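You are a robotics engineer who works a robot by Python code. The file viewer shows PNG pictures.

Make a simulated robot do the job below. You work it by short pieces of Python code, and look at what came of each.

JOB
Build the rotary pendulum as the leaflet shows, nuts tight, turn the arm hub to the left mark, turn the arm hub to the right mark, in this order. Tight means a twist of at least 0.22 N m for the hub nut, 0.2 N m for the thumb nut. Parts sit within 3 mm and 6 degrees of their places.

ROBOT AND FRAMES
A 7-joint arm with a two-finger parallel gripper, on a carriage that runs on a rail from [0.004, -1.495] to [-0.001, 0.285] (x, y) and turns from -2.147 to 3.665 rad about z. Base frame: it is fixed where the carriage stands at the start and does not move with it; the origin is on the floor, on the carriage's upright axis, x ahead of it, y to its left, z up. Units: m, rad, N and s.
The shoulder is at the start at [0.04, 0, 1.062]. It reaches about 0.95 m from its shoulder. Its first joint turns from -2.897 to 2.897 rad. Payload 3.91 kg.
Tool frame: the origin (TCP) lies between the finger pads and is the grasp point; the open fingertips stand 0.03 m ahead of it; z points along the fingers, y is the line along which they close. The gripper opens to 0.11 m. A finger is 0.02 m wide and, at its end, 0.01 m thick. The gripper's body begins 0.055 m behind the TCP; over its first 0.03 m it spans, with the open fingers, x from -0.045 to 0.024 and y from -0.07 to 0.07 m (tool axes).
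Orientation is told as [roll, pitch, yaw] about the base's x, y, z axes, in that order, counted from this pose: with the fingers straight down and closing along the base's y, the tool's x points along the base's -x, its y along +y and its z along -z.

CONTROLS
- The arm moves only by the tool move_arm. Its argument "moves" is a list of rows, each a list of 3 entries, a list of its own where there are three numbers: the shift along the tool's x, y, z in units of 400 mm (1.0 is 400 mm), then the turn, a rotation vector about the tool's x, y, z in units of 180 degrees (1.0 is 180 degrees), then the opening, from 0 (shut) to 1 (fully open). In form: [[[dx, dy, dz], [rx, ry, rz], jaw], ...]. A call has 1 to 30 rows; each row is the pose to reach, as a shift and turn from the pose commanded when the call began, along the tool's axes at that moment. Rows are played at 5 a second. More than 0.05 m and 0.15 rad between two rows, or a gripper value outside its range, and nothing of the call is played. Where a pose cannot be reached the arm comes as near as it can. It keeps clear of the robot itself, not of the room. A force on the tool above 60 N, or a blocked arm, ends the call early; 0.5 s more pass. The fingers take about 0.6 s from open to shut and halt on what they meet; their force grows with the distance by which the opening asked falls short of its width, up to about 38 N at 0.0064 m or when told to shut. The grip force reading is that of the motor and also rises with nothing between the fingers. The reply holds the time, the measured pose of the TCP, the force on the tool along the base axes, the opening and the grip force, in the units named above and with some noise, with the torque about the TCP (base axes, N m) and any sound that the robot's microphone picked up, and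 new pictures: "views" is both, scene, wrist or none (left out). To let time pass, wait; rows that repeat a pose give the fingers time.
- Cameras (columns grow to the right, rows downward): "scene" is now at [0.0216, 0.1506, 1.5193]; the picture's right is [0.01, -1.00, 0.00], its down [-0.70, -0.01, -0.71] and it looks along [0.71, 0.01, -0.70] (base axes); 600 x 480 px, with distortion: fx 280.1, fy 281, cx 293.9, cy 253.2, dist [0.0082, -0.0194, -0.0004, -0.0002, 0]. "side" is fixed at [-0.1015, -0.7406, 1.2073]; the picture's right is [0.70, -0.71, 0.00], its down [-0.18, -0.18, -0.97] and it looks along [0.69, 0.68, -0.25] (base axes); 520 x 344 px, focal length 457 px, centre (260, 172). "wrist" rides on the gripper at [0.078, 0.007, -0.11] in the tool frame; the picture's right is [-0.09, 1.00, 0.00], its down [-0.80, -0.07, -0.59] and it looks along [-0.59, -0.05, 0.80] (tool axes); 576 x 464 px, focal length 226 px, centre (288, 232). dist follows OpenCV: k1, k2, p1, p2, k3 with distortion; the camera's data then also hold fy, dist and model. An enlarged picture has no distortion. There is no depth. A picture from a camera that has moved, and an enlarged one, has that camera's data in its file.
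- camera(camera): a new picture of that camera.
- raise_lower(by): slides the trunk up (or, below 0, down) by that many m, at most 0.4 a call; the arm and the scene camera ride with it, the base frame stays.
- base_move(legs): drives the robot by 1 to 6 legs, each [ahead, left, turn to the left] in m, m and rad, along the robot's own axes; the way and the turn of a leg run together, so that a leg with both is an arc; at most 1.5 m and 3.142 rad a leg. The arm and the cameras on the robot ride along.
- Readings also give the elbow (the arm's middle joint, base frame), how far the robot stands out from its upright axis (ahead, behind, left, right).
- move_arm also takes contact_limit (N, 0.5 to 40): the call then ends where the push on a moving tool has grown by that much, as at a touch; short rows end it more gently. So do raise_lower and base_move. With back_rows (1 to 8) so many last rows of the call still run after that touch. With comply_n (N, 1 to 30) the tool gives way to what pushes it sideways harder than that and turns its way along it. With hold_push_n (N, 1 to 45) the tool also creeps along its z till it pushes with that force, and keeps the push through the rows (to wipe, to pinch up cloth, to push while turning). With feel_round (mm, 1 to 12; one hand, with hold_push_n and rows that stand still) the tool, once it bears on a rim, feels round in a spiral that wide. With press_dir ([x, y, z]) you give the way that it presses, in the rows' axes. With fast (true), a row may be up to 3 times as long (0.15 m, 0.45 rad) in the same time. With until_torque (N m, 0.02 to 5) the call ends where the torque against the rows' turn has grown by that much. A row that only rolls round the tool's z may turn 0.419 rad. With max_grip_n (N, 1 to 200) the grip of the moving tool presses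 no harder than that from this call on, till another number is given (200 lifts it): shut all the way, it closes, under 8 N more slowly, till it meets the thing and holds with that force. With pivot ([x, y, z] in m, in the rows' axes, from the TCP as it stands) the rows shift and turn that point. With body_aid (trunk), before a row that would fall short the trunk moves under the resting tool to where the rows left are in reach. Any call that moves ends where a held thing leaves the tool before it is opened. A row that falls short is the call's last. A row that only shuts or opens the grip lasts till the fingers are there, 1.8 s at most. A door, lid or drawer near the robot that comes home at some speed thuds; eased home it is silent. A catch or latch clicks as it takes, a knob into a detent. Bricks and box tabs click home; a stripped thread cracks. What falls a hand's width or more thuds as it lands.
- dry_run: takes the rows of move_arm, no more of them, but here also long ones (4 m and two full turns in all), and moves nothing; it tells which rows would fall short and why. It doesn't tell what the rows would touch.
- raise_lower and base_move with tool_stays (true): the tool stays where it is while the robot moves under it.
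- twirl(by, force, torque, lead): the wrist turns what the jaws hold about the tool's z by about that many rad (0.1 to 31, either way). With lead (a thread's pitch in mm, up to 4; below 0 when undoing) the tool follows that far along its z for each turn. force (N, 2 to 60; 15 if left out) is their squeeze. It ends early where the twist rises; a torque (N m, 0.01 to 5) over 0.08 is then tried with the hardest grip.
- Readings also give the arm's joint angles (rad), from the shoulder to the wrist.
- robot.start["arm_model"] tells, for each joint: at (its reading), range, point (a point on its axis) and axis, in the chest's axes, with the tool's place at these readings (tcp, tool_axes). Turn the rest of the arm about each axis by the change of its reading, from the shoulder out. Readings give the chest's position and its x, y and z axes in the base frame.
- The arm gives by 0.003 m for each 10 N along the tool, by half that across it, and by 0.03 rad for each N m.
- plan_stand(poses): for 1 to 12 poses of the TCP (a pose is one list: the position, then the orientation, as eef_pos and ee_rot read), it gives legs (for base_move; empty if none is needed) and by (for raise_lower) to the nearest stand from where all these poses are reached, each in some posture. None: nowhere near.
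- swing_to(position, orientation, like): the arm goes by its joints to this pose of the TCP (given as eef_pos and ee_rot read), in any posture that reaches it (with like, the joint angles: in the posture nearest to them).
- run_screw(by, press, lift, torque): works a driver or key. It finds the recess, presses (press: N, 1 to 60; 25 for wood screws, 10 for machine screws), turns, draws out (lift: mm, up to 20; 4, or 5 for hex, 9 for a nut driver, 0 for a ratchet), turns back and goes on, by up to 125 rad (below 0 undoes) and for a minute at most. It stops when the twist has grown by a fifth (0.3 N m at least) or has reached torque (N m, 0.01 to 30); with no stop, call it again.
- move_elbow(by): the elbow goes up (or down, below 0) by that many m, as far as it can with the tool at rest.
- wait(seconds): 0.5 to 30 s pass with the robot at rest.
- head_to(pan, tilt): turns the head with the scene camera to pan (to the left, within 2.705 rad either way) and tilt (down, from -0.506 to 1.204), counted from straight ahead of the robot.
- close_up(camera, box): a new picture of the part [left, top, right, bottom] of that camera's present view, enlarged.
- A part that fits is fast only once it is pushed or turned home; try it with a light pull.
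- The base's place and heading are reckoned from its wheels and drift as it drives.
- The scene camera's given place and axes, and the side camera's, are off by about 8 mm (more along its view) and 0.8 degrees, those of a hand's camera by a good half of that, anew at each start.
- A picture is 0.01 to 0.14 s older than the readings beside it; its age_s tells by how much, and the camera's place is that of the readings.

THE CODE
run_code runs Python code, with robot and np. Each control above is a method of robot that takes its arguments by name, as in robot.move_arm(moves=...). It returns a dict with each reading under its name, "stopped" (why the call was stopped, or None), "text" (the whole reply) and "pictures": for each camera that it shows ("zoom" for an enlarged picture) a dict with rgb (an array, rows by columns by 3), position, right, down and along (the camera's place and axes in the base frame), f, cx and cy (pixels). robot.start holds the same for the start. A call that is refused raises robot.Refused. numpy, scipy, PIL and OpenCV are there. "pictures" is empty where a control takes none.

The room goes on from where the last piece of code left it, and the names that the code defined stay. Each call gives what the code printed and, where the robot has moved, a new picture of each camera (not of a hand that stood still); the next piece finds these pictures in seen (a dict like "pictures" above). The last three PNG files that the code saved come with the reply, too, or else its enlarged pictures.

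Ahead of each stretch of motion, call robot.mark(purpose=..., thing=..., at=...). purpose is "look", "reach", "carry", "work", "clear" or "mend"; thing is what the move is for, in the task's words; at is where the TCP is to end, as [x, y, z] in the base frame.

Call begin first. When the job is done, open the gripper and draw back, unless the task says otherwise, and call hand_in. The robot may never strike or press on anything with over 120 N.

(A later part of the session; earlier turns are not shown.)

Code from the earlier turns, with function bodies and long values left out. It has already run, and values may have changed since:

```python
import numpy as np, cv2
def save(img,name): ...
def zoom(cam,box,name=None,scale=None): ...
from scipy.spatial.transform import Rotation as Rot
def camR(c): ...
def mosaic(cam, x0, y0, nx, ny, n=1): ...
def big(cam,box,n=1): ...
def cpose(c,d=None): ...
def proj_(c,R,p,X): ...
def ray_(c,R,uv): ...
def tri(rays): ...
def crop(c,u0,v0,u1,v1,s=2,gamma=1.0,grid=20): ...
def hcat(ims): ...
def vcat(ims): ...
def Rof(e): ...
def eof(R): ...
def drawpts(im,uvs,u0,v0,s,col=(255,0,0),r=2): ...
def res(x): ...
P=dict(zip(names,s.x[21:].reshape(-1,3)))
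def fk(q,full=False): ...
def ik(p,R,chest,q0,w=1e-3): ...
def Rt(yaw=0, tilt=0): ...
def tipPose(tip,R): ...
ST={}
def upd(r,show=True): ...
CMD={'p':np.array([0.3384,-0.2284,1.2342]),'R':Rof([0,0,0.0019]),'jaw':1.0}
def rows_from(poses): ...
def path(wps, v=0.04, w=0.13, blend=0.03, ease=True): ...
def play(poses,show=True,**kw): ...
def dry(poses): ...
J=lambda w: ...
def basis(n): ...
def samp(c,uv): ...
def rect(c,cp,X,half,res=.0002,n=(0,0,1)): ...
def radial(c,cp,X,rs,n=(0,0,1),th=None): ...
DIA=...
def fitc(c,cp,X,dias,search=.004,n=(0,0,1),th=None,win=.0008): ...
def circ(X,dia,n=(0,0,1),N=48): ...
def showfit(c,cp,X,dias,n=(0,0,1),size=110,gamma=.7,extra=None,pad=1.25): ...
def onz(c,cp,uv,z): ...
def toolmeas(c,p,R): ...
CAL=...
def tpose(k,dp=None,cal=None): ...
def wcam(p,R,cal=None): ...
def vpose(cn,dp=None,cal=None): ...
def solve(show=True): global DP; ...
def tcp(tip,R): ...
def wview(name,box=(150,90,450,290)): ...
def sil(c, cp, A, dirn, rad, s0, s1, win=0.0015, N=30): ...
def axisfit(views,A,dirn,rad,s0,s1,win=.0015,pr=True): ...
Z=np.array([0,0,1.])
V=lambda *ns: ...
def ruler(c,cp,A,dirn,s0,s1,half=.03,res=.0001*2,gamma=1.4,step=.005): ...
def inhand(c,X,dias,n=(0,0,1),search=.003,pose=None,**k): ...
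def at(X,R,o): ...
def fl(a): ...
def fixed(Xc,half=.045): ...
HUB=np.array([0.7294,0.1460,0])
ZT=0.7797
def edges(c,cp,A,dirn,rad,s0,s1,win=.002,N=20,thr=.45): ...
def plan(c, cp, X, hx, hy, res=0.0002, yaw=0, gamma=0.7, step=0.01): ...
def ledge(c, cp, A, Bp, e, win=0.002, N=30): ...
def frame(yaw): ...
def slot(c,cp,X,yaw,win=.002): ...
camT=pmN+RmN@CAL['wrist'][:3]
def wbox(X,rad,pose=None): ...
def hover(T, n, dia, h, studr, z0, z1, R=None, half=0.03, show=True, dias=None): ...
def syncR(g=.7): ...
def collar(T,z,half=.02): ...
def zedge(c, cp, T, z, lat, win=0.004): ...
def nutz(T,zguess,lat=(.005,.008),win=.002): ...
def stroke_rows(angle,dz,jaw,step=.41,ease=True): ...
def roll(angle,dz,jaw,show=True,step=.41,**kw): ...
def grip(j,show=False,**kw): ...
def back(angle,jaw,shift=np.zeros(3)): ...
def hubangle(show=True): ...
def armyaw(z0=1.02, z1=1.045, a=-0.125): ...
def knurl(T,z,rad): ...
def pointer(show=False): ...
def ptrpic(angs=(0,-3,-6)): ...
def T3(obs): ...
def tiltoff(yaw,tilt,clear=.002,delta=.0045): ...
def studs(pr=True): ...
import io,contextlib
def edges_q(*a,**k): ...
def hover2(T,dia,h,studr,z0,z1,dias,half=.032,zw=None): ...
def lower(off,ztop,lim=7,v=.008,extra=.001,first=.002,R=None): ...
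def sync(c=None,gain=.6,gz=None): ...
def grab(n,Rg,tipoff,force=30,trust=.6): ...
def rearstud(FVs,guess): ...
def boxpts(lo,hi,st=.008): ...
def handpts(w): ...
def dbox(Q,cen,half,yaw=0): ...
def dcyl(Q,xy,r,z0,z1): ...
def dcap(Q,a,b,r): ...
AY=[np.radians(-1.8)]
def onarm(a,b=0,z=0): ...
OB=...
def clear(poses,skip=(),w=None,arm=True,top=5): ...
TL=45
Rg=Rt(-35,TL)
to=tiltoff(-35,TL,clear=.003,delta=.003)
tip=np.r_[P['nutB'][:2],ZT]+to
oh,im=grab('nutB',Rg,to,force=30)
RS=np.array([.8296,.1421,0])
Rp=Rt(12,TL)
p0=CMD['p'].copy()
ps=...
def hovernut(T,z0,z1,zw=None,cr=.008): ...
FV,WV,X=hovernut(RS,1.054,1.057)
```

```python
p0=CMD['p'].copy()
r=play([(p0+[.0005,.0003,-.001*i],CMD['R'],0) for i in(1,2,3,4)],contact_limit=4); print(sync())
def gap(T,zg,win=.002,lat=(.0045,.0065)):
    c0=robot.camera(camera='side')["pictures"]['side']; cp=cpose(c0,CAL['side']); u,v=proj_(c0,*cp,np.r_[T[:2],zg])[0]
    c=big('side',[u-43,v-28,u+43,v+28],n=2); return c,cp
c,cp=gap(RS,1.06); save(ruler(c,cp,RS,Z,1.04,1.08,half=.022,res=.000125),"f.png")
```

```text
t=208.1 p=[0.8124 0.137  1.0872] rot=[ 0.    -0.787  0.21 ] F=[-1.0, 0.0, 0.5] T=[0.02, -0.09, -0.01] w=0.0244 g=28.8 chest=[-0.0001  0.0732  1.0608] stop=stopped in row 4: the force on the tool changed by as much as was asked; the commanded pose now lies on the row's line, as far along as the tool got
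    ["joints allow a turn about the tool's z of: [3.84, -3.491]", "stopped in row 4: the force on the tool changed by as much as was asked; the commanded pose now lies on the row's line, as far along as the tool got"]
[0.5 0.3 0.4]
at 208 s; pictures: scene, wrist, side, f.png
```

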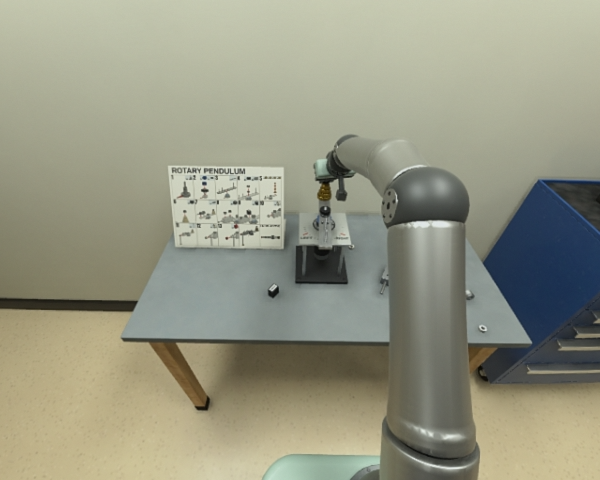

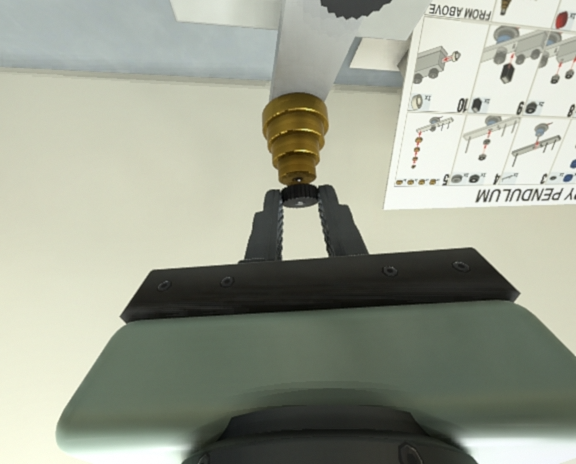

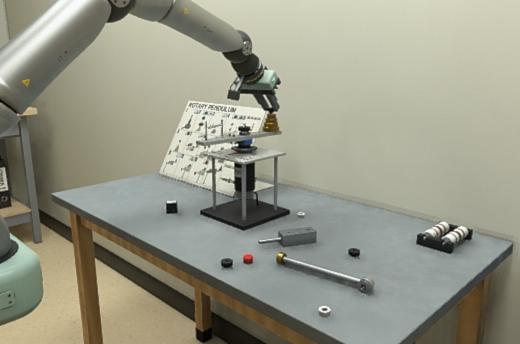

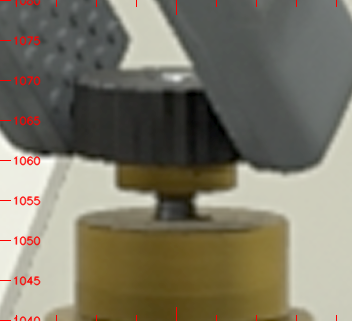

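```python
NUT={'N':CMD['p']+CMD['R']@oh,'yaw':12.0,'R0':Rt(12,TL),'tot':0}
def npose(yaw,dz=0,d=np.zeros(3)):
    R=Rot.from_euler('z',yaw-12,degrees=True).as_matrix()@NUT['R0']; return NUT['N']+d+[0,0,dz]-R@oh,R
def swing(to,jaw,lead=0,step=.14,extra=0,shift=np.zeros(3),**kw):
    a0=NUT['yaw']; ang=np.radians(abs(to-a0)); n=int(np.ceil(ang/step))+1; sp=np.ones(n); sp[0]=sp[-1]=.5; u=np.cumsum(sp)/sp.sum()
    dz=-lead*ang/(2*np.pi)-extra
    ps=[(*npose(a0+(to-a0)*t,dz*t,shift*t),jaw) for t in u]
    r=play(ps,show=False,**kw)
    frac=1 if not r['stopped'] else float(np.clip((np.degrees(eof(ST['R'])[2])-a0)/(to-a0),0,1))
    NUT['yaw']=a0+(to-a0)*frac; NUT['N']=NUT['N']+(shift+[0,0,dz])*frac
    if jaw==0: NUT['tot']+=ang*frac
    report(r,'turn' if jaw==0 else 'back'); return r
def report(r,tag):
    F=np.array(r['wrist_force']); T=np.array(r['wrist_torque']); Nn=ST['p']+ST['R']@oh
    Tz=T[2]+np.cross(ST['p']-Nn,F)[2]; NUT['Tz']=Tz
    print(f"{tag} t={r['time']} yaw={NUT['yaw']:.0f} tot={NUT['tot']:.2f} nut-N={((Nn-NUT['N'])*1e3).round(1)} F={F} Tz={Tz:.2f} w={r['width']} q4={ST['q'][3]} {r['stopped'] or ''}")
robot.mark(purpose="work",thing="thumb nut",at=fl(npose(-45)[0]))
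r=swing(-45,0,lead=.001,step=.12,extra=.0003,contact_limit=20)
c,cp=gap(RS,1.06); save(ruler(c,cp,RS,Z,1.04,1.08,half=.022,res=.000125),"f.png"); print(armyaw(a=-.125))
```

```text
turn t=210.5 yaw=-45 tot=0.99 nut-N=[0.2 3.2 0.5] F=[ 3.9 -1.2  1. ] Tz=0.07 w=0.0244 q4=0.724 
-2.5999999999998664
at 210 s; pictures: scene, wrist, side, f.png
```

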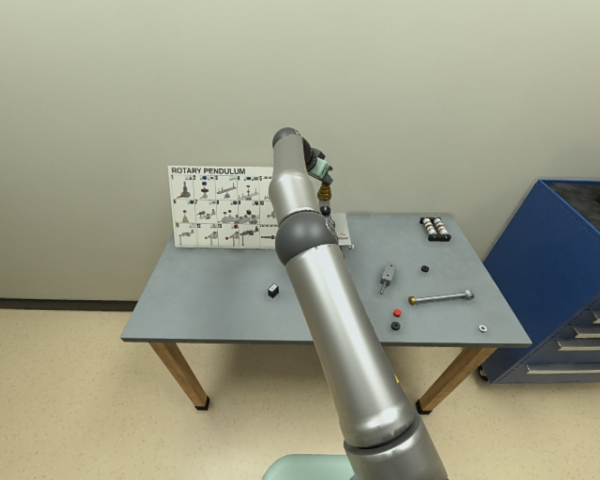

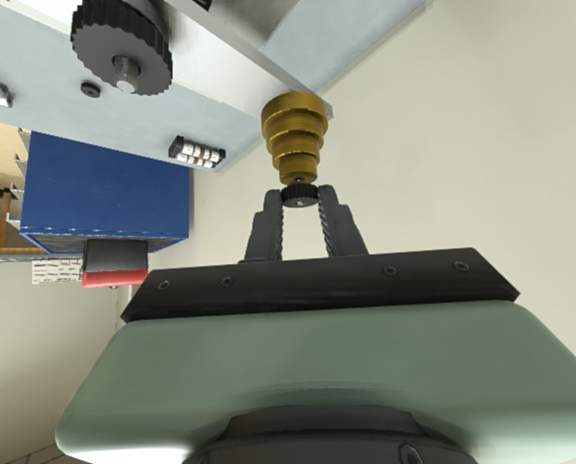

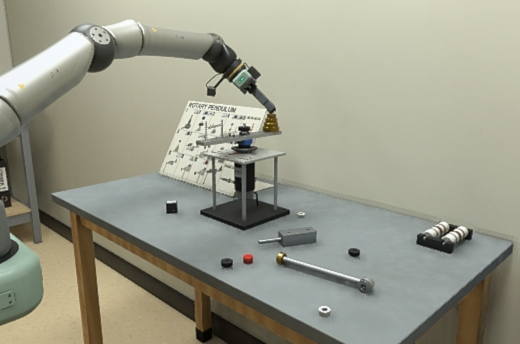

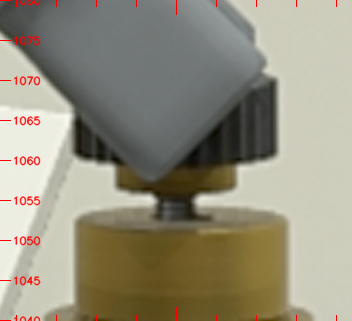

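```python
def nutgap(T,seat,rad=.0075):
    c,cp=gap(T,seat+.006); v=np.r_[T[:2],seat]-cp[1]; el=-v[2]/np.linalg.norm(v[:2]); v[2]=0; v/=np.linalg.norm(v); e=np.cross(v,Z)
    return c,cp
LEAD=.0011
for i in range(3):
    grip(J(.037)); swing(56,J(.037),step=.145)
    r=grip(0,max_grip_n=18); report(r,'grip')
    r=swing(-46,0,lead=LEAD,step=.14,contact_limit=20)
    if r['stopped'] or NUT['Tz']>.15: break
c,cp=gap(RS,1.06); save(ruler(c,cp,RS,Z,1.04,1.08,half=.022,res=.000125),"f.png"); print(armyaw(a=-.125))
```

```text
back t=214.3 yaw=56 tot=0.99 nut-N=[-0.8  3.7 -0.6] F=[0.1 0.1 0. ] Tz=-0.03 w=0.0374 q4=0.688 
grip t=215.6 yaw=56 tot=0.99 nut-N=[1.4 2.9 0.7] F=[ 4.3 -0.6  0.1] Tz=0.05 w=0.0252 q4=0.695 
turn t=218.8 yaw=-46 tot=2.78 nut-N=[ 0.   1.1 -0. ] F=[ 4.1 -2.   0.6] Tz=0.04 w=0.025 q4=0.684 
back t=222.7 yaw=56 tot=2.78 nut-N=[-0.4  2.2 -0.1] F=[-0.9  0.1  0.7] Tz=-0.05 w=0.037 q4=0.696 
grip t=223.9 yaw=56 tot=2.78 nut-N=[ 0.6  1.5 -0.2] F=[ 0.5 -1.  -0.3] Tz=0.02 w=0.025 q4=0.693 
turn t=227.1 yaw=-46 tot=4.56 nut-N=[-0.4  3.1  0.5] F=[ 0.5  0.5 -1.1] Tz=0.02 w=0.025 q4=0.677 
back t=231.1 yaw=56 tot=4.56 nut-N=[-0.3  1.3 -1.8] F=[ 0.7 -0.4 -0.9] Tz=-0.02 w=0.037 q4=0.707 
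grip t=232.3 yaw=56 tot=4.56 nut-N=[ 0.8  1.2 -1.1] F=[ 0.4 -0.8  0.2] Tz=-0.02 w=0.0247 q4=0.696 
turn t=235.6 yaw=-46 tot=6.34 nut-N=[ 0.1  2.  -1.1] F=[-2.3  0.2 -0.5] Tz=0.03 w=0.0247 q4=0.686 
-2.84999999999987
at 236 s; pictures: scene, wrist, side, f.png
```

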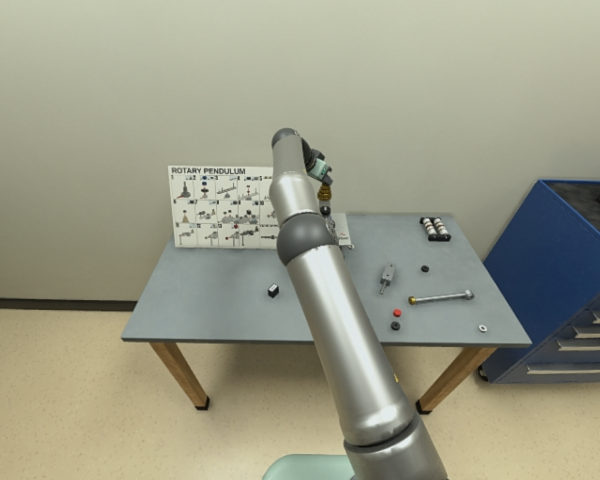

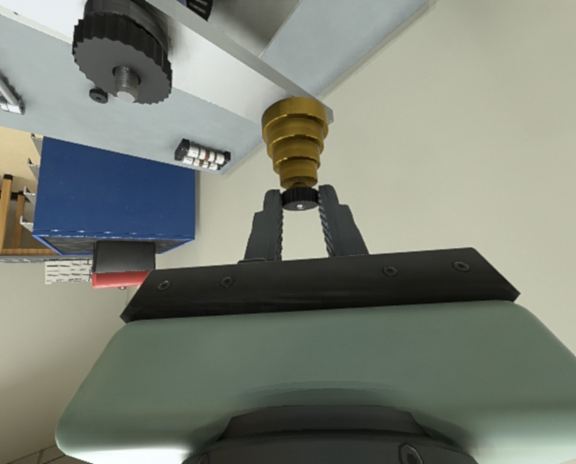

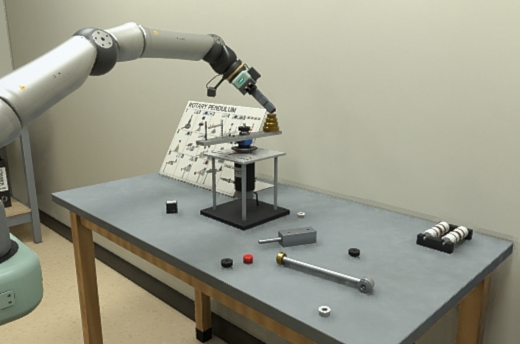

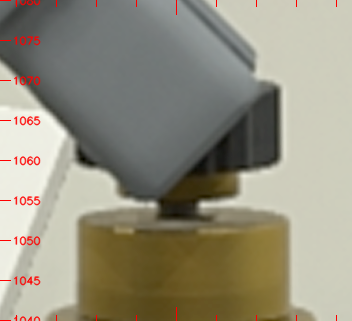

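```python
LEAD=.001
def zerr(): return (ST['p']+ST['R']@oh-NUT['N'])[2]
def one(hi=58,lo=-48,force=18,dzfix=0,step=.14):
    grip(J(.037)); 
    CMD['p']=CMD['p']+[0,0,dzfix]
    with contextlib.redirect_stdout(io.StringIO()): swing(hi,J(.037),step=.145)
    e1=zerr(); r=grip(0,max_grip_n=force); e1=(e1+zerr())/2
    r=swing(lo,0,lead=LEAD,step=step,contact_limit=20); return r,(e1+zerr())/2
e=-.0013
for i in range(7):
    r,e=one(dzfix=float(np.clip(.7*(e-.0006),-.0015,.0015)))
    if r['stopped'] or NUT['Tz']>.13: break
c,cp=gap(RS,1.06); save(ruler(c,cp,RS,Z,1.04,1.08,half=.022,res=.000125),"f.png"); print(armyaw(a=-.125))
```

```text
turn t=244.0 yaw=-48 tot=8.19 nut-N=[ 0.6  1.5 -0.8] F=[ 2.3 -1.9 -0.3] Tz=0.03 w=0.0247 q4=0.625 
turn t=252.3 yaw=-48 tot=10.04 nut-N=[0.7 0.5 1.4] F=[ 4.3 -1.   1.9] Tz=0.06 w=0.0249 q4=0.634 
turn t=261.1 yaw=-48 tot=11.89 nut-N=[-1.7  1.5  0.1] F=[ 2.7 -1.4  0.5] Tz=0.02 w=0.0246 q4=0.634 
turn t=269.8 yaw=-48 tot=13.74 nut-N=[0.8 0.7 0.9] F=[ 3.2 -0.2  2. ] Tz=-0.07 w=0.0247 q4=0.642 
turn t=278.5 yaw=-48 tot=15.59 nut-N=[-0.6  1.5 -0.2] F=[1.  2.1 0.2] Tz=-0.05 w=0.0246 q4=0.639 
turn t=287.1 yaw=-48 tot=17.44 nut-N=[-1.   1.1 -0.9] F=[-0.1 -2.  -2.2] Tz=0.02 w=0.0247 q4=0.627 
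turn t=295.6 yaw=-48 tot=19.29 nut-N=[-0.3  0.1  0.5] F=[ 1.5 -1.7 -0.5] Tz=-0.02 w=0.0252 q4=0.616 
-2.999999999999872
at 296 s; pictures: scene, wrist, side, f.png
```

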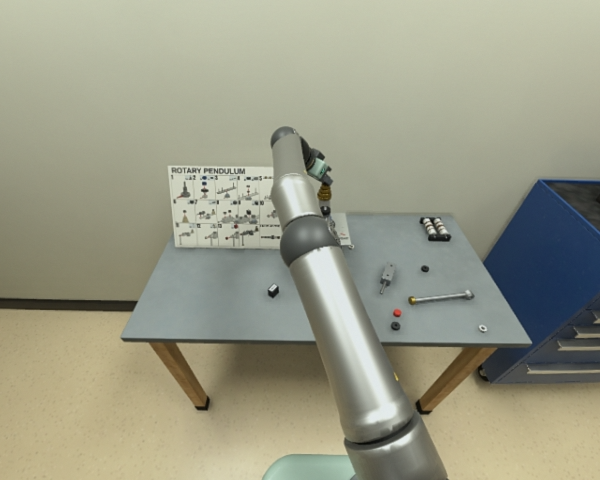

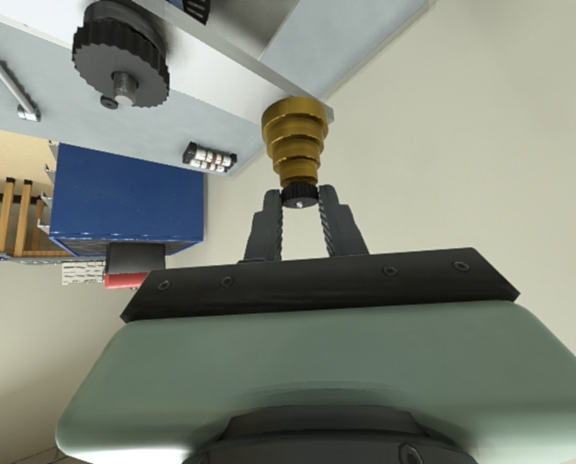

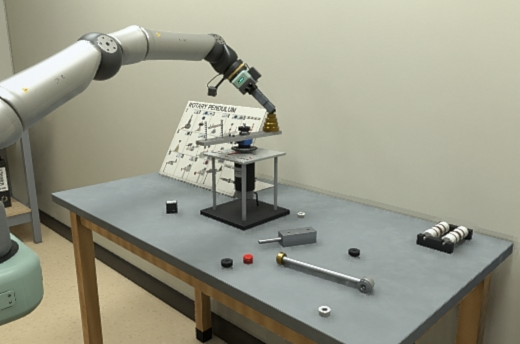

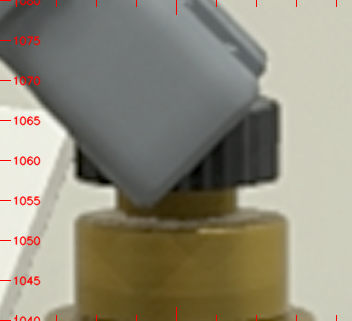

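```python
def one2(hi=58,lo=-48,force=200,dzfix=0,step=.12,tq=.28,shift=np.zeros(3)):
    grip(J(.037)); CMD['p']=CMD['p']+[0,0,dzfix]
    with contextlib.redirect_stdout(io.StringIO()): swing(hi,J(.037),step=.145,shift=shift)
    e1=zerr(); r=grip(0,max_grip_n=force); e1=(e1+zerr())/2; report(r,'grip')
    r=swing(lo,0,lead=LEAD,step=step,until_torque=tq); return r,(e1+zerr())/2
for i in range(4):
    r,e=one2(dzfix=float(np.clip(.7*(e-.001),-.0015,.0015)))
    if r['stopped'] or NUT['Tz']>.15: break
c,cp=gap(RS,1.06); save(ruler(c,cp,RS,Z,1.04,1.08,half=.022,res=.000125),"f.png"); print(armyaw(a=-.125))
```

```text
grip t=300.1 yaw=58 tot=19.29 nut-N=[1.  0.7 2. ] F=[ 3.  -0.6 -0.3] Tz=0.03 w=0.0242 q4=0.646 
turn t=303.8 yaw=-48 tot=21.14 nut-N=[-0.4  2.6  2.5] F=[1.4 0.6 0.8] Tz=0.01 w=0.0242 q4=0.637 
grip t=308.2 yaw=58 tot=21.14 nut-N=[-0.   1.3  1. ] F=[ 3.5 -0.5  1.3] Tz=0.04 w=0.0248 q4=0.644 
turn t=312.0 yaw=-48 tot=22.99 nut-N=[-0.3  2.7  3.1] F=[0.5 1.2 0. ] Tz=0.00 w=0.0248 q4=0.637 
grip t=316.3 yaw=58 tot=22.99 nut-N=[ 0.8  1.6 -0.4] F=[ 3.3 -0.6  0.6] Tz=0.03 w=0.0247 q4=0.637 
turn t=320.0 yaw=-48 tot=24.84 nut-N=[-0.5  0.8  0.8] F=[ 0.5 -2.2 -0.5] Tz=0.12 w=0.0246 q4=0.649 
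grip t=324.4 yaw=58 tot=24.84 nut-N=[0.1 0.7 0.9] F=[ 4.6 -1.2  0.4] Tz=0.06 w=0.0242 q4=0.639 
turn t=329.1 yaw=-40 tot=26.55 nut-N=[-1.1  0.2  0.2] F=[ 0.7  0.3 -0.6] Tz=-0.06 w=0.0243 q4=0.838 stopped in row 16: the torque grew by the amount asked; the commanded pose is now the measured one
-3.499999999999879
at 329 s; pictures: scene, wrist, side, f.png
```

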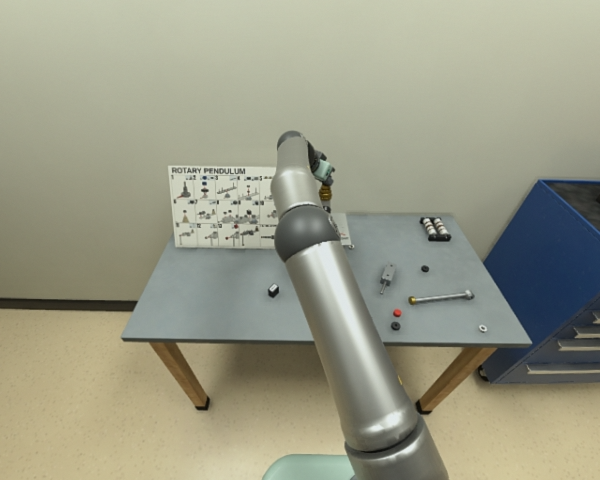

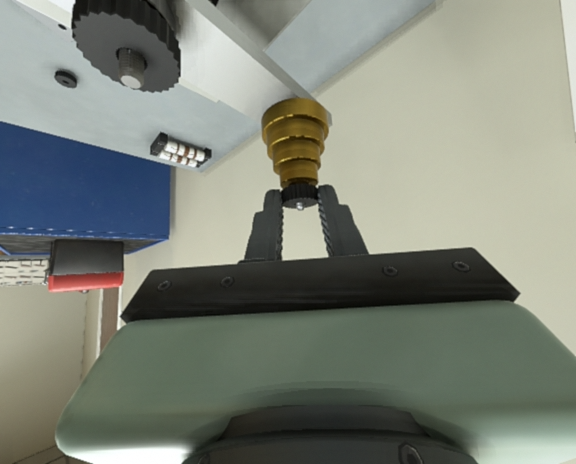

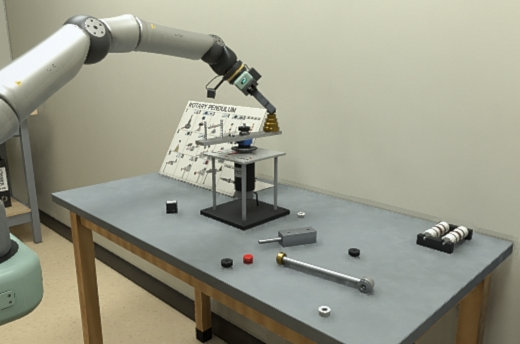

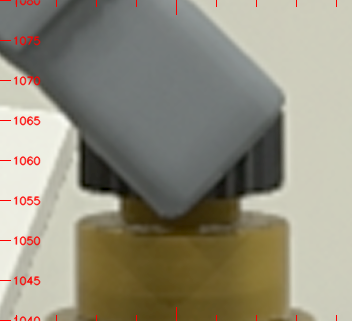

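```python
NUT['N']=CMD['p']+CMD['R']@oh; NUT['yaw']=float(np.degrees(eof(CMD['R'])[2]))
r=swing(-51,0,lead=0,step=.07)
print(r['wrist_torque'],r['wrist_force']); print(armyaw(a=-.125)); save(ptrpic(),"f.png")
```

```text
turn t=330.2 yaw=-51 tot=26.74 nut-N=[ 0.8 -0.6  0.7] F=[-1.3 -1.2  0.5] Tz=0.26 w=0.0243 q4=0.567 
[-0.01, 0.19, 0.23] [-1.3, -1.2, 0.5]
-3.799999999999884
at 330 s; pictures: scene, wrist, side, f.png
```

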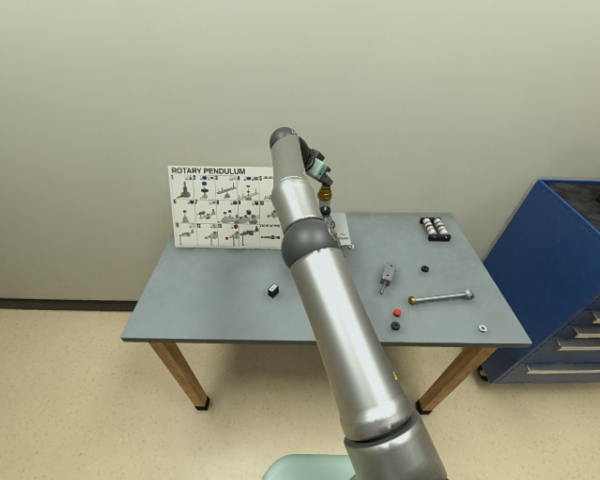

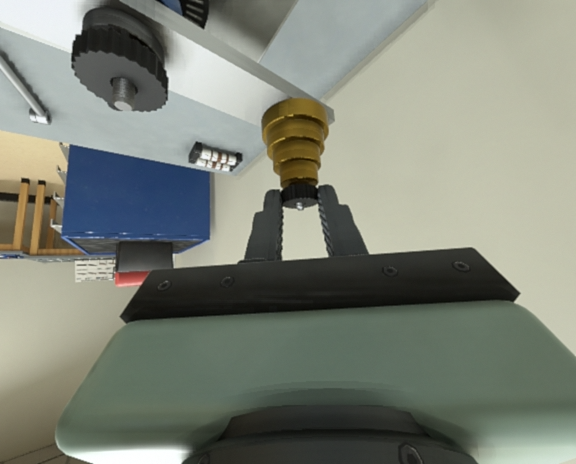

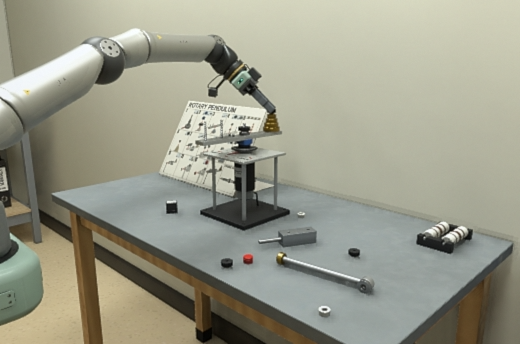

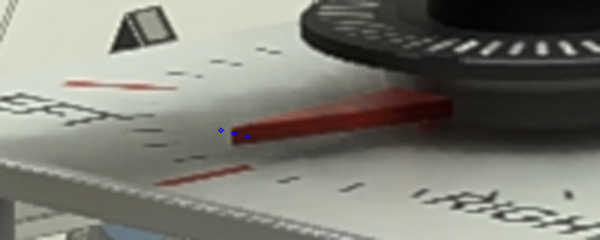

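```python
grip(J(.037)); swing(20,J(.037),step=.145,shift=np.array([0,0,.0008]))
r=grip(0,max_grip_n=200); report(r,'grip')
r=swing(-8,0,lead=0,step=.1); print(r['wrist_torque'],r['wrist_force'],r['text'].split('\n')[-2:]); print(armyaw(a=-.125))
c,cp=gap(RS,1.06); save(hcat([ptrpic(),ruler(c,cp,RS,Z,1.045,1.075,half=.022,res=.000125)]),"f.png")
```

```text
back t=333.2 yaw=20 tot=26.74 nut-N=[1.3 1.4 1.2] F=[-0.3 -0.1  0.3] Tz=0.01 w=0.0374 q4=1.166 
grip t=333.7 yaw=20 tot=26.74 nut-N=[1.9 1.  0.7] F=[2.1 0.  1.3] Tz=0.06 w=0.0246 q4=1.166 
turn t=335.3 yaw=-8 tot=27.23 nut-N=[ 0.2 -1.2  0.1] F=[ 1.4 -2.   0.7] Tz=0.29 w=0.0244 q4=1.182 
[-0.18, 0.0, 0.26] [1.4, -2.0, 0.7] ['chest axes: [[1.0, 0.0019, 0.0], [-0.0019, 1.0, 0.0001], [0.0, -0.0001, 1.0]]', 'head pan, tilt: [0.007, 0.78]']
-4.099999999999888
at 335 s; pictures: scene, wrist, side, f.png
```

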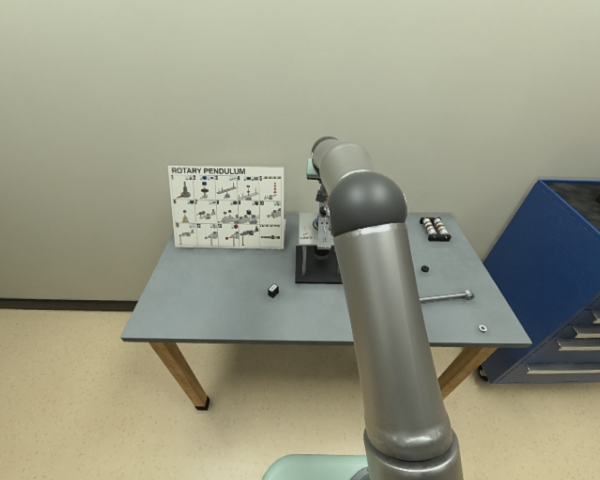

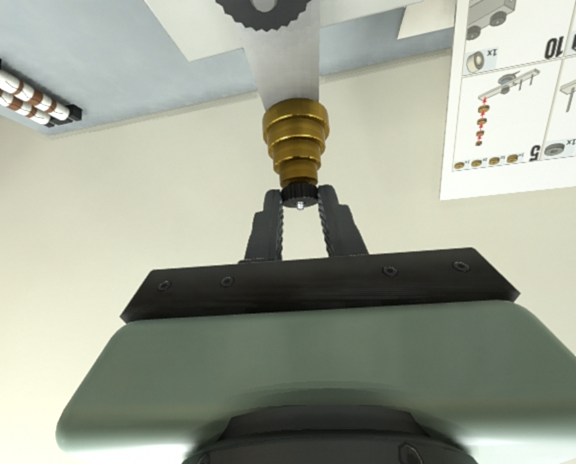

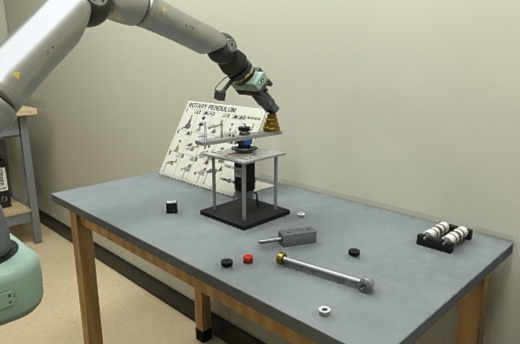

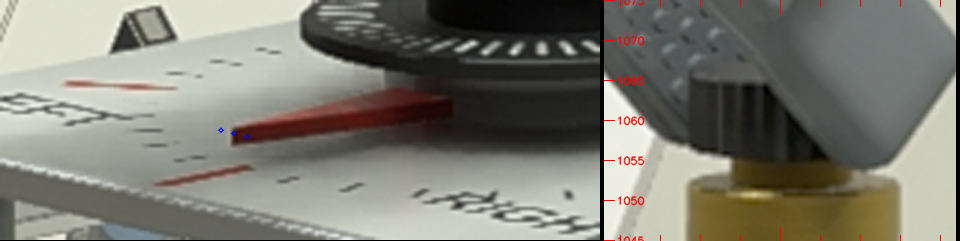

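```python
AY[0]=np.radians(-4.1)
OB['rear']=lambda Q:np.min([dcyl(Q,onarm(.1),r,1.0,z) for r,z in((.003,1.071),(.024,1.017),(.0205,1.029),(.017,1.041),(.0135,1.067))],0)
d=P['bh2']-P['bh1']; yb=np.arctan2(d[1],d[0]); BC=(P['bh1']+P['bh2'])/2; print(np.degrees(yb),BC,np.linalg.norm(d))
im=vcat([np.rot90(plan(*v,BC,.11,.025,yaw=yb,res=.00025),-1) for v in V('scene1','w1')])
Rg=Rt(np.degrees(yb),0); tip=np.r_[BC[:2],ZT+.009]-.004*frame(yb)[0]
robot.mark(purpose="clear",thing="thumb nut",at=fl(CMD['p']+[-.025,0,.03]))
grip(J(.042)); sync(); syncR(.5)
p0=CMD['p'].copy(); R_=CMD['R']
ps=path([(p0+[-.025,0.003,.03],R_,None),(tcp([.75,.03,1.09],Rt(-14,30)),Rt(-14,30),J(.05)),(tcp([.69,-.075,.98],Rt(-22,10)),Rt(-22,10),J(.052)),(tcp(tip+[0,0,.10],Rg),Rg,None),(tcp(tip+[0,0,.04],Rg),Rg,None)],blend=.016)
clear(ps)
robot.mark(purpose="reach",thing="bearing block",at=fl(tcp(tip,Rg)))
play(ps); pc=CMD['p'].copy(); print(sync())
c=wview('t',(240,40,360,250)); cp=wcam(ST['pm'],ST['Rm'])
def holes(c,cp,g1,g2,search=.003):
    a,d1,q1=fitc(c,cp,g1,(7.0,),search=search); b,d2,q2=fitc(c,cp,g2,(7.0,),search=search)
    d=b-a; print('holes',((a-g1)*1e3).round(1),((b-g2)*1e3).round(1),d1,d2,round(q1,2),round(q2,2),'gap',round(np.linalg.norm(d)*1e3,2),'yaw',round(np.degrees(np.arctan2(d[1],d[0])),2)); return a,b
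h1,h2=holes(c,cp,P['bh1'],P['bh2'])
save(vcat([im,np.rot90(plan(c,cp,BC,.11,.025,yaw=yb,res=.00025),-1)]),"f.png")
```

```text
-26.258254144024196 [ 0.681  -0.0888  0.8096] 0.049939924995367764
clear: [('fing-rear', 11, 0), ('fing-block', 20, 13), ('fing-table', 49, 13), ('cam-fstuds', 52, 0), ('fing-bar', 65, 0)] of 14 q [ 0.15  1.   -0.17  1.19  0.17  0.97  0.11]
t=339.3 p=[ 0.6759 -0.0897  0.8628] rot=[ 0.002  0.005 -0.45 ] F=[0.1, 0.0, 0.1] T=[-0.01, 0.02, -0.01] w=0.0512 g=0.0 chest=[0.001  0.0726 1.0616] stop=None
    ["joints allow a turn about the tool's z of: [3.316, -3.665]"]
    meas-cmd mm [-1.5 -2.7  3.8] mrad [4.  3.6 8.3] q [ 0.171  0.997 -0.155  1.173  0.157  0.986  0.112]
[-0.5 -2.8  3. ]
holes [0.  0.5 0. ] [0.  0.6 0. ] [7.5597] [7.1547] 1.0 1.0 gap 49.9 yaw -26.14
at 339 s; pictures: scene, wrist, side, f.png
```

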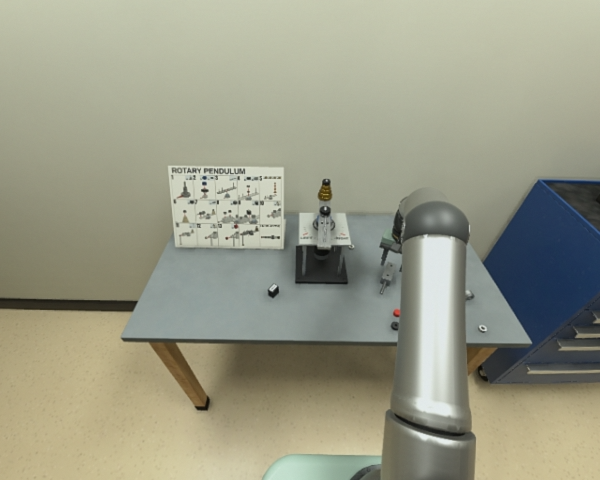

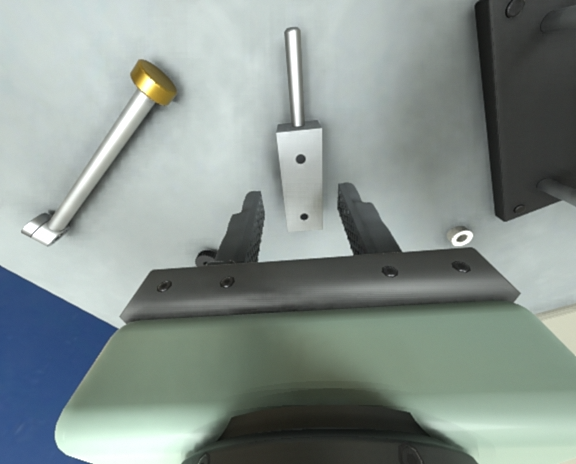

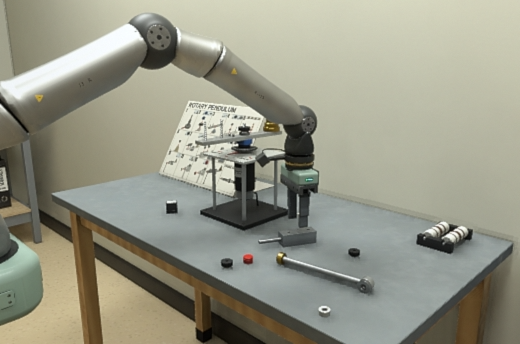

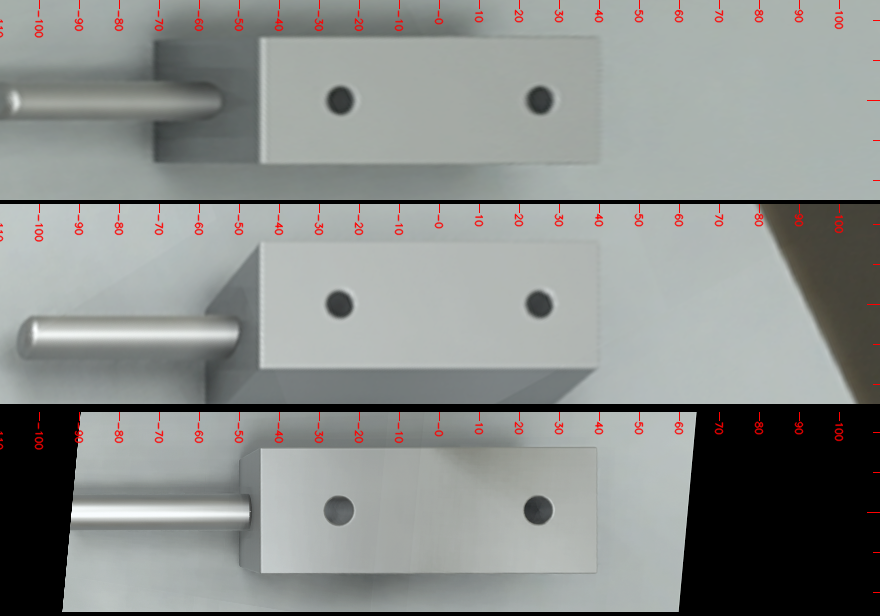

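```python
print(syncR(.7)); CMD['p']=pc+.8*(CMD['p']-pc)
tip=np.r_[((h1+h2)/2)[:2],ZT+.010]-.007*frame(yb)[0]
play(path([(tcp(tip,Rg),Rg,None)],v=.016),show=False); print(sync())
play([(CMD['p'],CMD['R'],0.0)],max_grip_n=200); print(sync(gain=.4))
c=wview('g_block',(240,40,360,255)); cp=wcam(ST['pm'],ST['Rm'])
h1,h2=holes(c,cp,h1,h2)
o1,o2=[ST['Rm'].T@(h-ST['pm']) for h in(h1,h2)]; sc=.05/np.linalg.norm(o1-o2); o1,o2=[camT+(o-camT)*sc for o in(o1,o2)]; print(o1*1e3,o2*1e3)
Rblock=ST['Rm'].copy()
SD,ay,FV=studs(); print(np.degrees(ay))
save(hcat([ruler(*FV[0],SD['f1'],Z,.99,1.06,half=.02),ruler(*FV[1],SD['f1'],Z,.99,1.06,half=.02),ruler(*FV[0],SD['f2'],Z,.99,1.06,half=.02),ruler(*FV[1],SD['f2'],Z,.99,1.06,half=.02)]),"f.png")
```

```text
[3.  3.6 6.7]
[ 2.3  1.2 -0.6]
t=341.0 p=[ 0.6766 -0.0845  0.8198] rot=[ 0.003 -0.006 -0.461] F=[-0.1, 1.0, -0.3] T=[-0.04, -0.02, -0.01] w=0.0315 g=37.9 chest=[0.0012 0.0725 1.0616] stop=None
    ['mean force: [-0.2, -0.28, 0.1]', "joints allow a turn about the tool's z of: [3.316, -3.665]"]
    meas-cmd mm [-0.1 -0.3  0.3] mrad [ 0.  -6.7 -2.7] q [ 0.164  1.052 -0.148  1.19   0.166  0.906  0.122]
[ 0.8 -0.   0.3]
holes [1.4 1.5 0. ] [1.2 1.5 0. ] [7.5499] [7.0194] 0.82 0.96 gap 49.78 yaw -26.26
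[18.7883 -0.0177 10.4325] [-31.2106   0.1065  10.7409]
r [0.827  0.1288 0.    ] [-0.9   0.02  0.  ]
r0 [0.8257 0.1281 0.    ] [-2.22 -0.75  0.  ]
f1 [0.607  0.1685 0.    ] [0.71 1.03 0.  ]
f2 [0.6553 0.1589 0.    ] [-0.18  0.02  0.  ]
-9.89999999999997
at 341 s; pictures: scene, wrist, side, f.png
```

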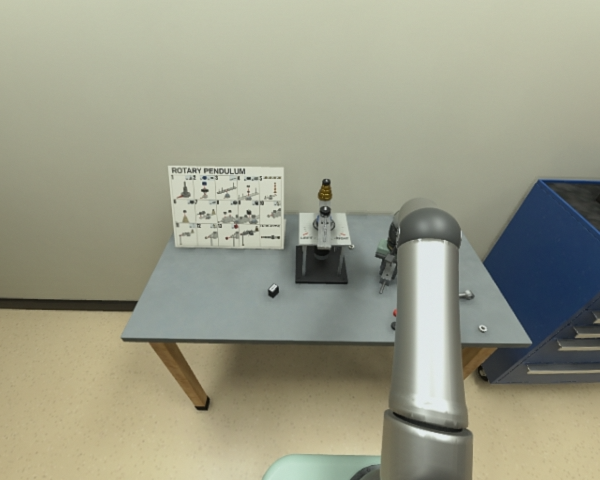

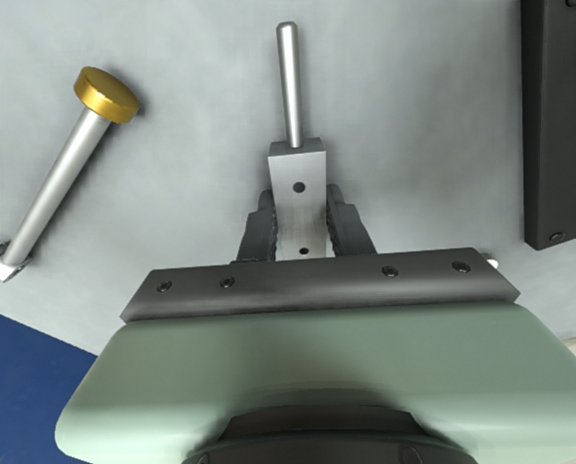

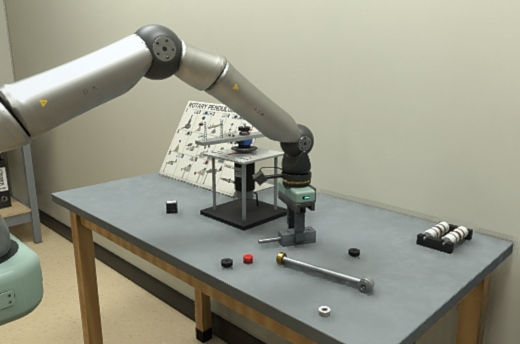

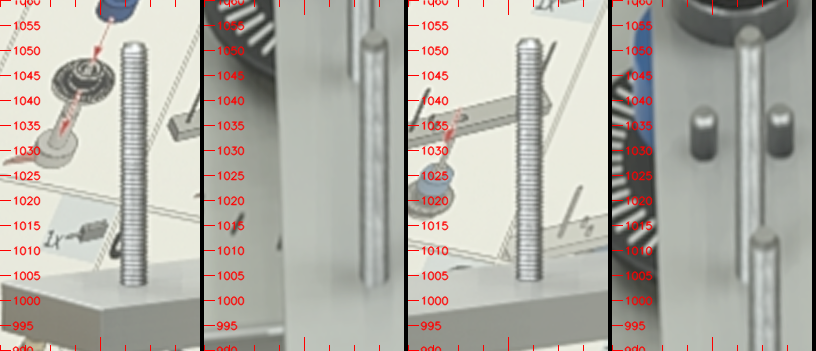

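```python
def fstuds(FV=None):
    y=np.radians(armyaw(a=-.125)); ex,ey,_=frame(y); FV=FV or fixed(HUB+[-.1,0,1.03],half=.06); out=[]
    for a in(-.125,-.075):
        A=HUB+a*ex; e,l,r_=edges_q(*FV[0],A,Z,.0027,1.025,1.048,win=.0012)
        o=[ledge(*FV[1],A+[0,0,1.005]+s*.018*ey-.012*ex,A+[0,0,1.005]+s*.018*ey+.012*ex,ey) for s in(1,-1)]
        print(a,'side',round(l*1e3,2),round(r_*1e3,2),'scene bar edges',(np.array(o)*1e3).round(2))
        out.append(A+np.r_[np.linalg.solve([e[:2],ey[:2]],[(l+r_)/2+.0002,np.mean(o)]),0])
    return out,y
(F1,F2),ay=fstuds(); print(F1,F2,np.degrees(ay),np.degrees(np.arctan2(*(F2-F1)[1::-1])))
AY[0]=ay; OB.pop('block')
oh=(o1+o2)/2; FC=(F1+F2)/2
Rp=Rot.from_euler('z',ay-yb).as_matrix()@Rblock
robot.mark(purpose="carry",thing="bearing block",at=fl(at(FC+[0,0,1.035],Rp,oh)))
p0=CMD['p'].copy(); Rm1=Rt(-14,0)
ps=path([(p0+[0,0,.06],Rblock,None),(at([.65,-.03,1.05],Rm1,oh),Rm1,None),(at(FC+[0,-.08,1.108],Rp,oh),Rt(-8,0),None),(at(FC+[0,0,1.108],Rp,oh),Rp,None),(at(FC+[0,0,1.089],Rp,oh),Rp,None)],blend=.016,v=.036)
clear(ps,w=.032); play(ps); print(sync())
X=ST['pm']+ST['Rm']@oh; print((X-FC)*1e3)
FV=fixed(X-[0,0,.03],half=.07); c=wview('t',(150,0,450,255)); cp=wcam(ST['pm'],ST['Rm'])
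save(hcat([ruler(*FV[0],FC,Z,.99,1.11,half=.085,res=.00025),ruler(*FV[1],FC,Z,.99,1.11,half=.04,res=.00025)]),"f.png")
```

```text
-0.125 side 0.12 -0.06 scene bar edges [-0.39 -0.27]
-0.075 side -0.0 -0.21 scene bar edges [0.41 0.04]
[0.6047 0.1546 0.    ] [0.6549 0.1516 0.    ] -4.099999999999888 -3.4659253565054877
clear: [('fing-fstuds', 22, 14), ('fing-table', 27, 0), ('fing-bar', 64, 14), ('body-plate', 68, 3), ('body-posts', 77, 3)] of 15 q [-0.17  0.55 -0.06  1.3   0.03  1.29  0.19]
t=344.5 p=[0.623  0.1535 1.0959] rot=[ 0.004 -0.008 -0.074] F=[0.6, -0.2, -1.9] T=[-0.01, -0.01, -0.03] w=0.0315 g=38.0 chest=[0.0013 0.0726 1.0616] stop=None
    ["joints allow a turn about the tool's z of: [3.316, -3.665]"]
    meas-cmd mm [-0.6  0.  -3.7] mrad [ 0.5 -2.2  0.2] q [-0.166  0.55  -0.051  1.306  0.03   1.278  0.188]
[-0.2  0.6 -4.3]
[  -0.1799    0.4734 1085.332 ]
at 344 s; pictures: scene, wrist, side, f.png
```

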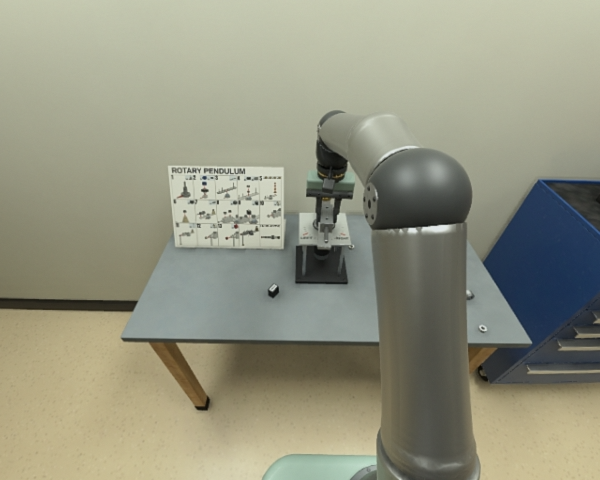

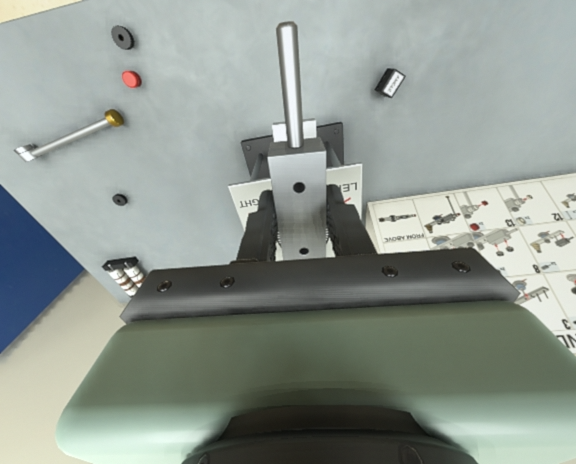

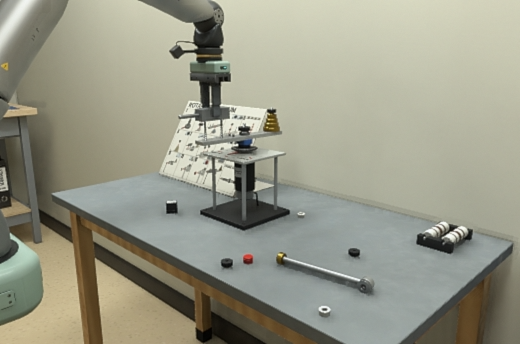

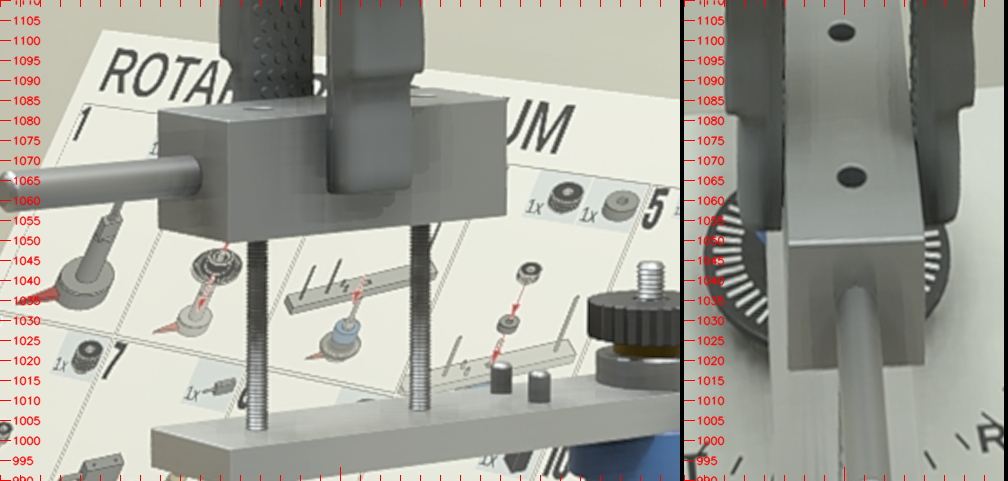

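```python
def blockoff(FV,zt):
    ex,ey,_=frame(AY[0]); out=[]
    hs=[]
    for F in(F1,F2):
        Xh,d,q=fitc(*FV[1],F+[0,0,zt],(7.0,),search=.003); v=Xh-FV[1][1][1]; e=np.cross(v*[1,1,0],Z); e/=np.linalg.norm(e)
        hs.append((e,e@(Xh-F-[0,0,zt]))); print('scene: hole right by',round(hs[-1][1]*1e3,2),d.round(1),round(q,2),((Xh-F)*1e3).round(1))
    sd=[]
    for a,b in((-.045,.016),(.04,-.016)):
        Cn=FC+a*ex+b*ey; v=Cn-FV[0][1][1]; e=np.cross(v*[1,1,0],Z); e/=np.linalg.norm(e)
        o=ledge(*FV[0],Cn+[0,0,zt-.026],Cn+[0,0,zt-.004],e,.003); sd.append((e,o)); print('side: corner right by',round(o*1e3,2))
    st=[np.mean(edges_q(*FV[0],F,Z,.0027,1.01,1.03,win=.0012)[1:]) for F in(F1,F2)]; print('studs side',np.array(st)*1e3)
    e0=(sd[0][0]+sd[1][0])/2; e1=(hs[0][0]+hs[1][0])/2
    off=np.linalg.solve([e0[:2],e1[:2]],[(sd[0][1]+sd[1][1])/2-np.mean(st),(hs[0][1]+hs[1][1])/2]); print('offset',off*1e3,'yaw err deg',np.degrees(-(hs[1][1]-hs[0][1])/.05)); return np.r_[off,0]
off=blockoff(FV,1.0855)
ex,ey,_=frame(AY[0])
print('bar edges, scene',[round(ledge(*FV[1],onarm(-.143,s*.018,1.005),onarm(-.11,s*.018,1.005),ey)*1e3,2) for s in(1,-1)])
print('bar end, wrist',[round(ledge(c,cp,onarm(-.144,s*.018,1.005),onarm(-.138,s*.018,1.005),ey,.003)*1e3,2) for s in(1,-1)],[round(ledge(c,cp,onarm(-.145,s*.008,1.005),onarm(-.145,s*.016,1.005),ex,.003)*1e3,2) for s in(1,-1)])
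a,b=holes(c,cp,ST['pm']+ST['Rm']@o1,ST['pm']+ST['Rm']@o2); print((a-F1)*1e3,(b-F2)*1e3)
save(np.zeros((8,8,3),np.uint8),"f.png")
```

```text
scene: hole right by 0.21 [6.9] 0.96 [  -1.2   -0.1 1085.5]
scene: hole right by 0.87 [6.8] 0.96 [  -1.4   -0.7 1085.5]
side: corner right by 0.81
side: corner right by 0.06
studs side [-0.2145 -0.1703]
offset [ 0.3303 -0.5858] yaw err deg -0.7581732630808657
bar edges, scene [np.float64(0.12), np.float64(-0.37)]
bar end, wrist [np.float64(0.76), np.float64(0.64)] [np.float64(0.15), np.float64(0.23)]
holes [ 0.2 -0.   0. ] [ 0. -0.  0.] [7.343] [7.1053] 0.91 0.96 gap 49.85 yaw -4.11
[   0.1308    0.7224 1085.2821] [  -0.2904    0.1858 1085.3819]
at 344 s; pictures: f.png
```

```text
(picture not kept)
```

```python
X=lower(np.array([.0002,-.0005,0]),1.035,lim=7,v=.006,first=.0012)
FV=fixed(X-[0,0,.01],half=.07)
save(hcat([ruler(*FV[0],FC,Z,.985,1.07,half=.085,res=.00025),ruler(*FV[1],FC,Z,.985,1.07,half=.04,res=.00025)]),"f.png")
```

```text
t=346.1 p=[0.6222 0.1553 1.094 ] rot=[ 0.004 -0.008 -0.074] F=[-0.2, 0.4, -1.8] T=[0.01, 0.0, -0.01] w=0.0315 g=37.5 chest=[0.0013 0.0725 1.0615] stop=stopped in row 5: the force on the tool changed by as much as was asked; the commanded pose now lies on the row's line, as far along as the tool got
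    ["joints allow a turn about the tool's z of: [3.316, -3.84]", "stopped in row 5: the force on the tool changed by as much as was asked; the commanded pose now lies on the row's line, as far along as the tool got"]
[-0.1 -0.  -0.8]
part top at [0.6284 0.1549 1.083 ]
at 346 s; pictures: scene, wrist, side, f.png
```

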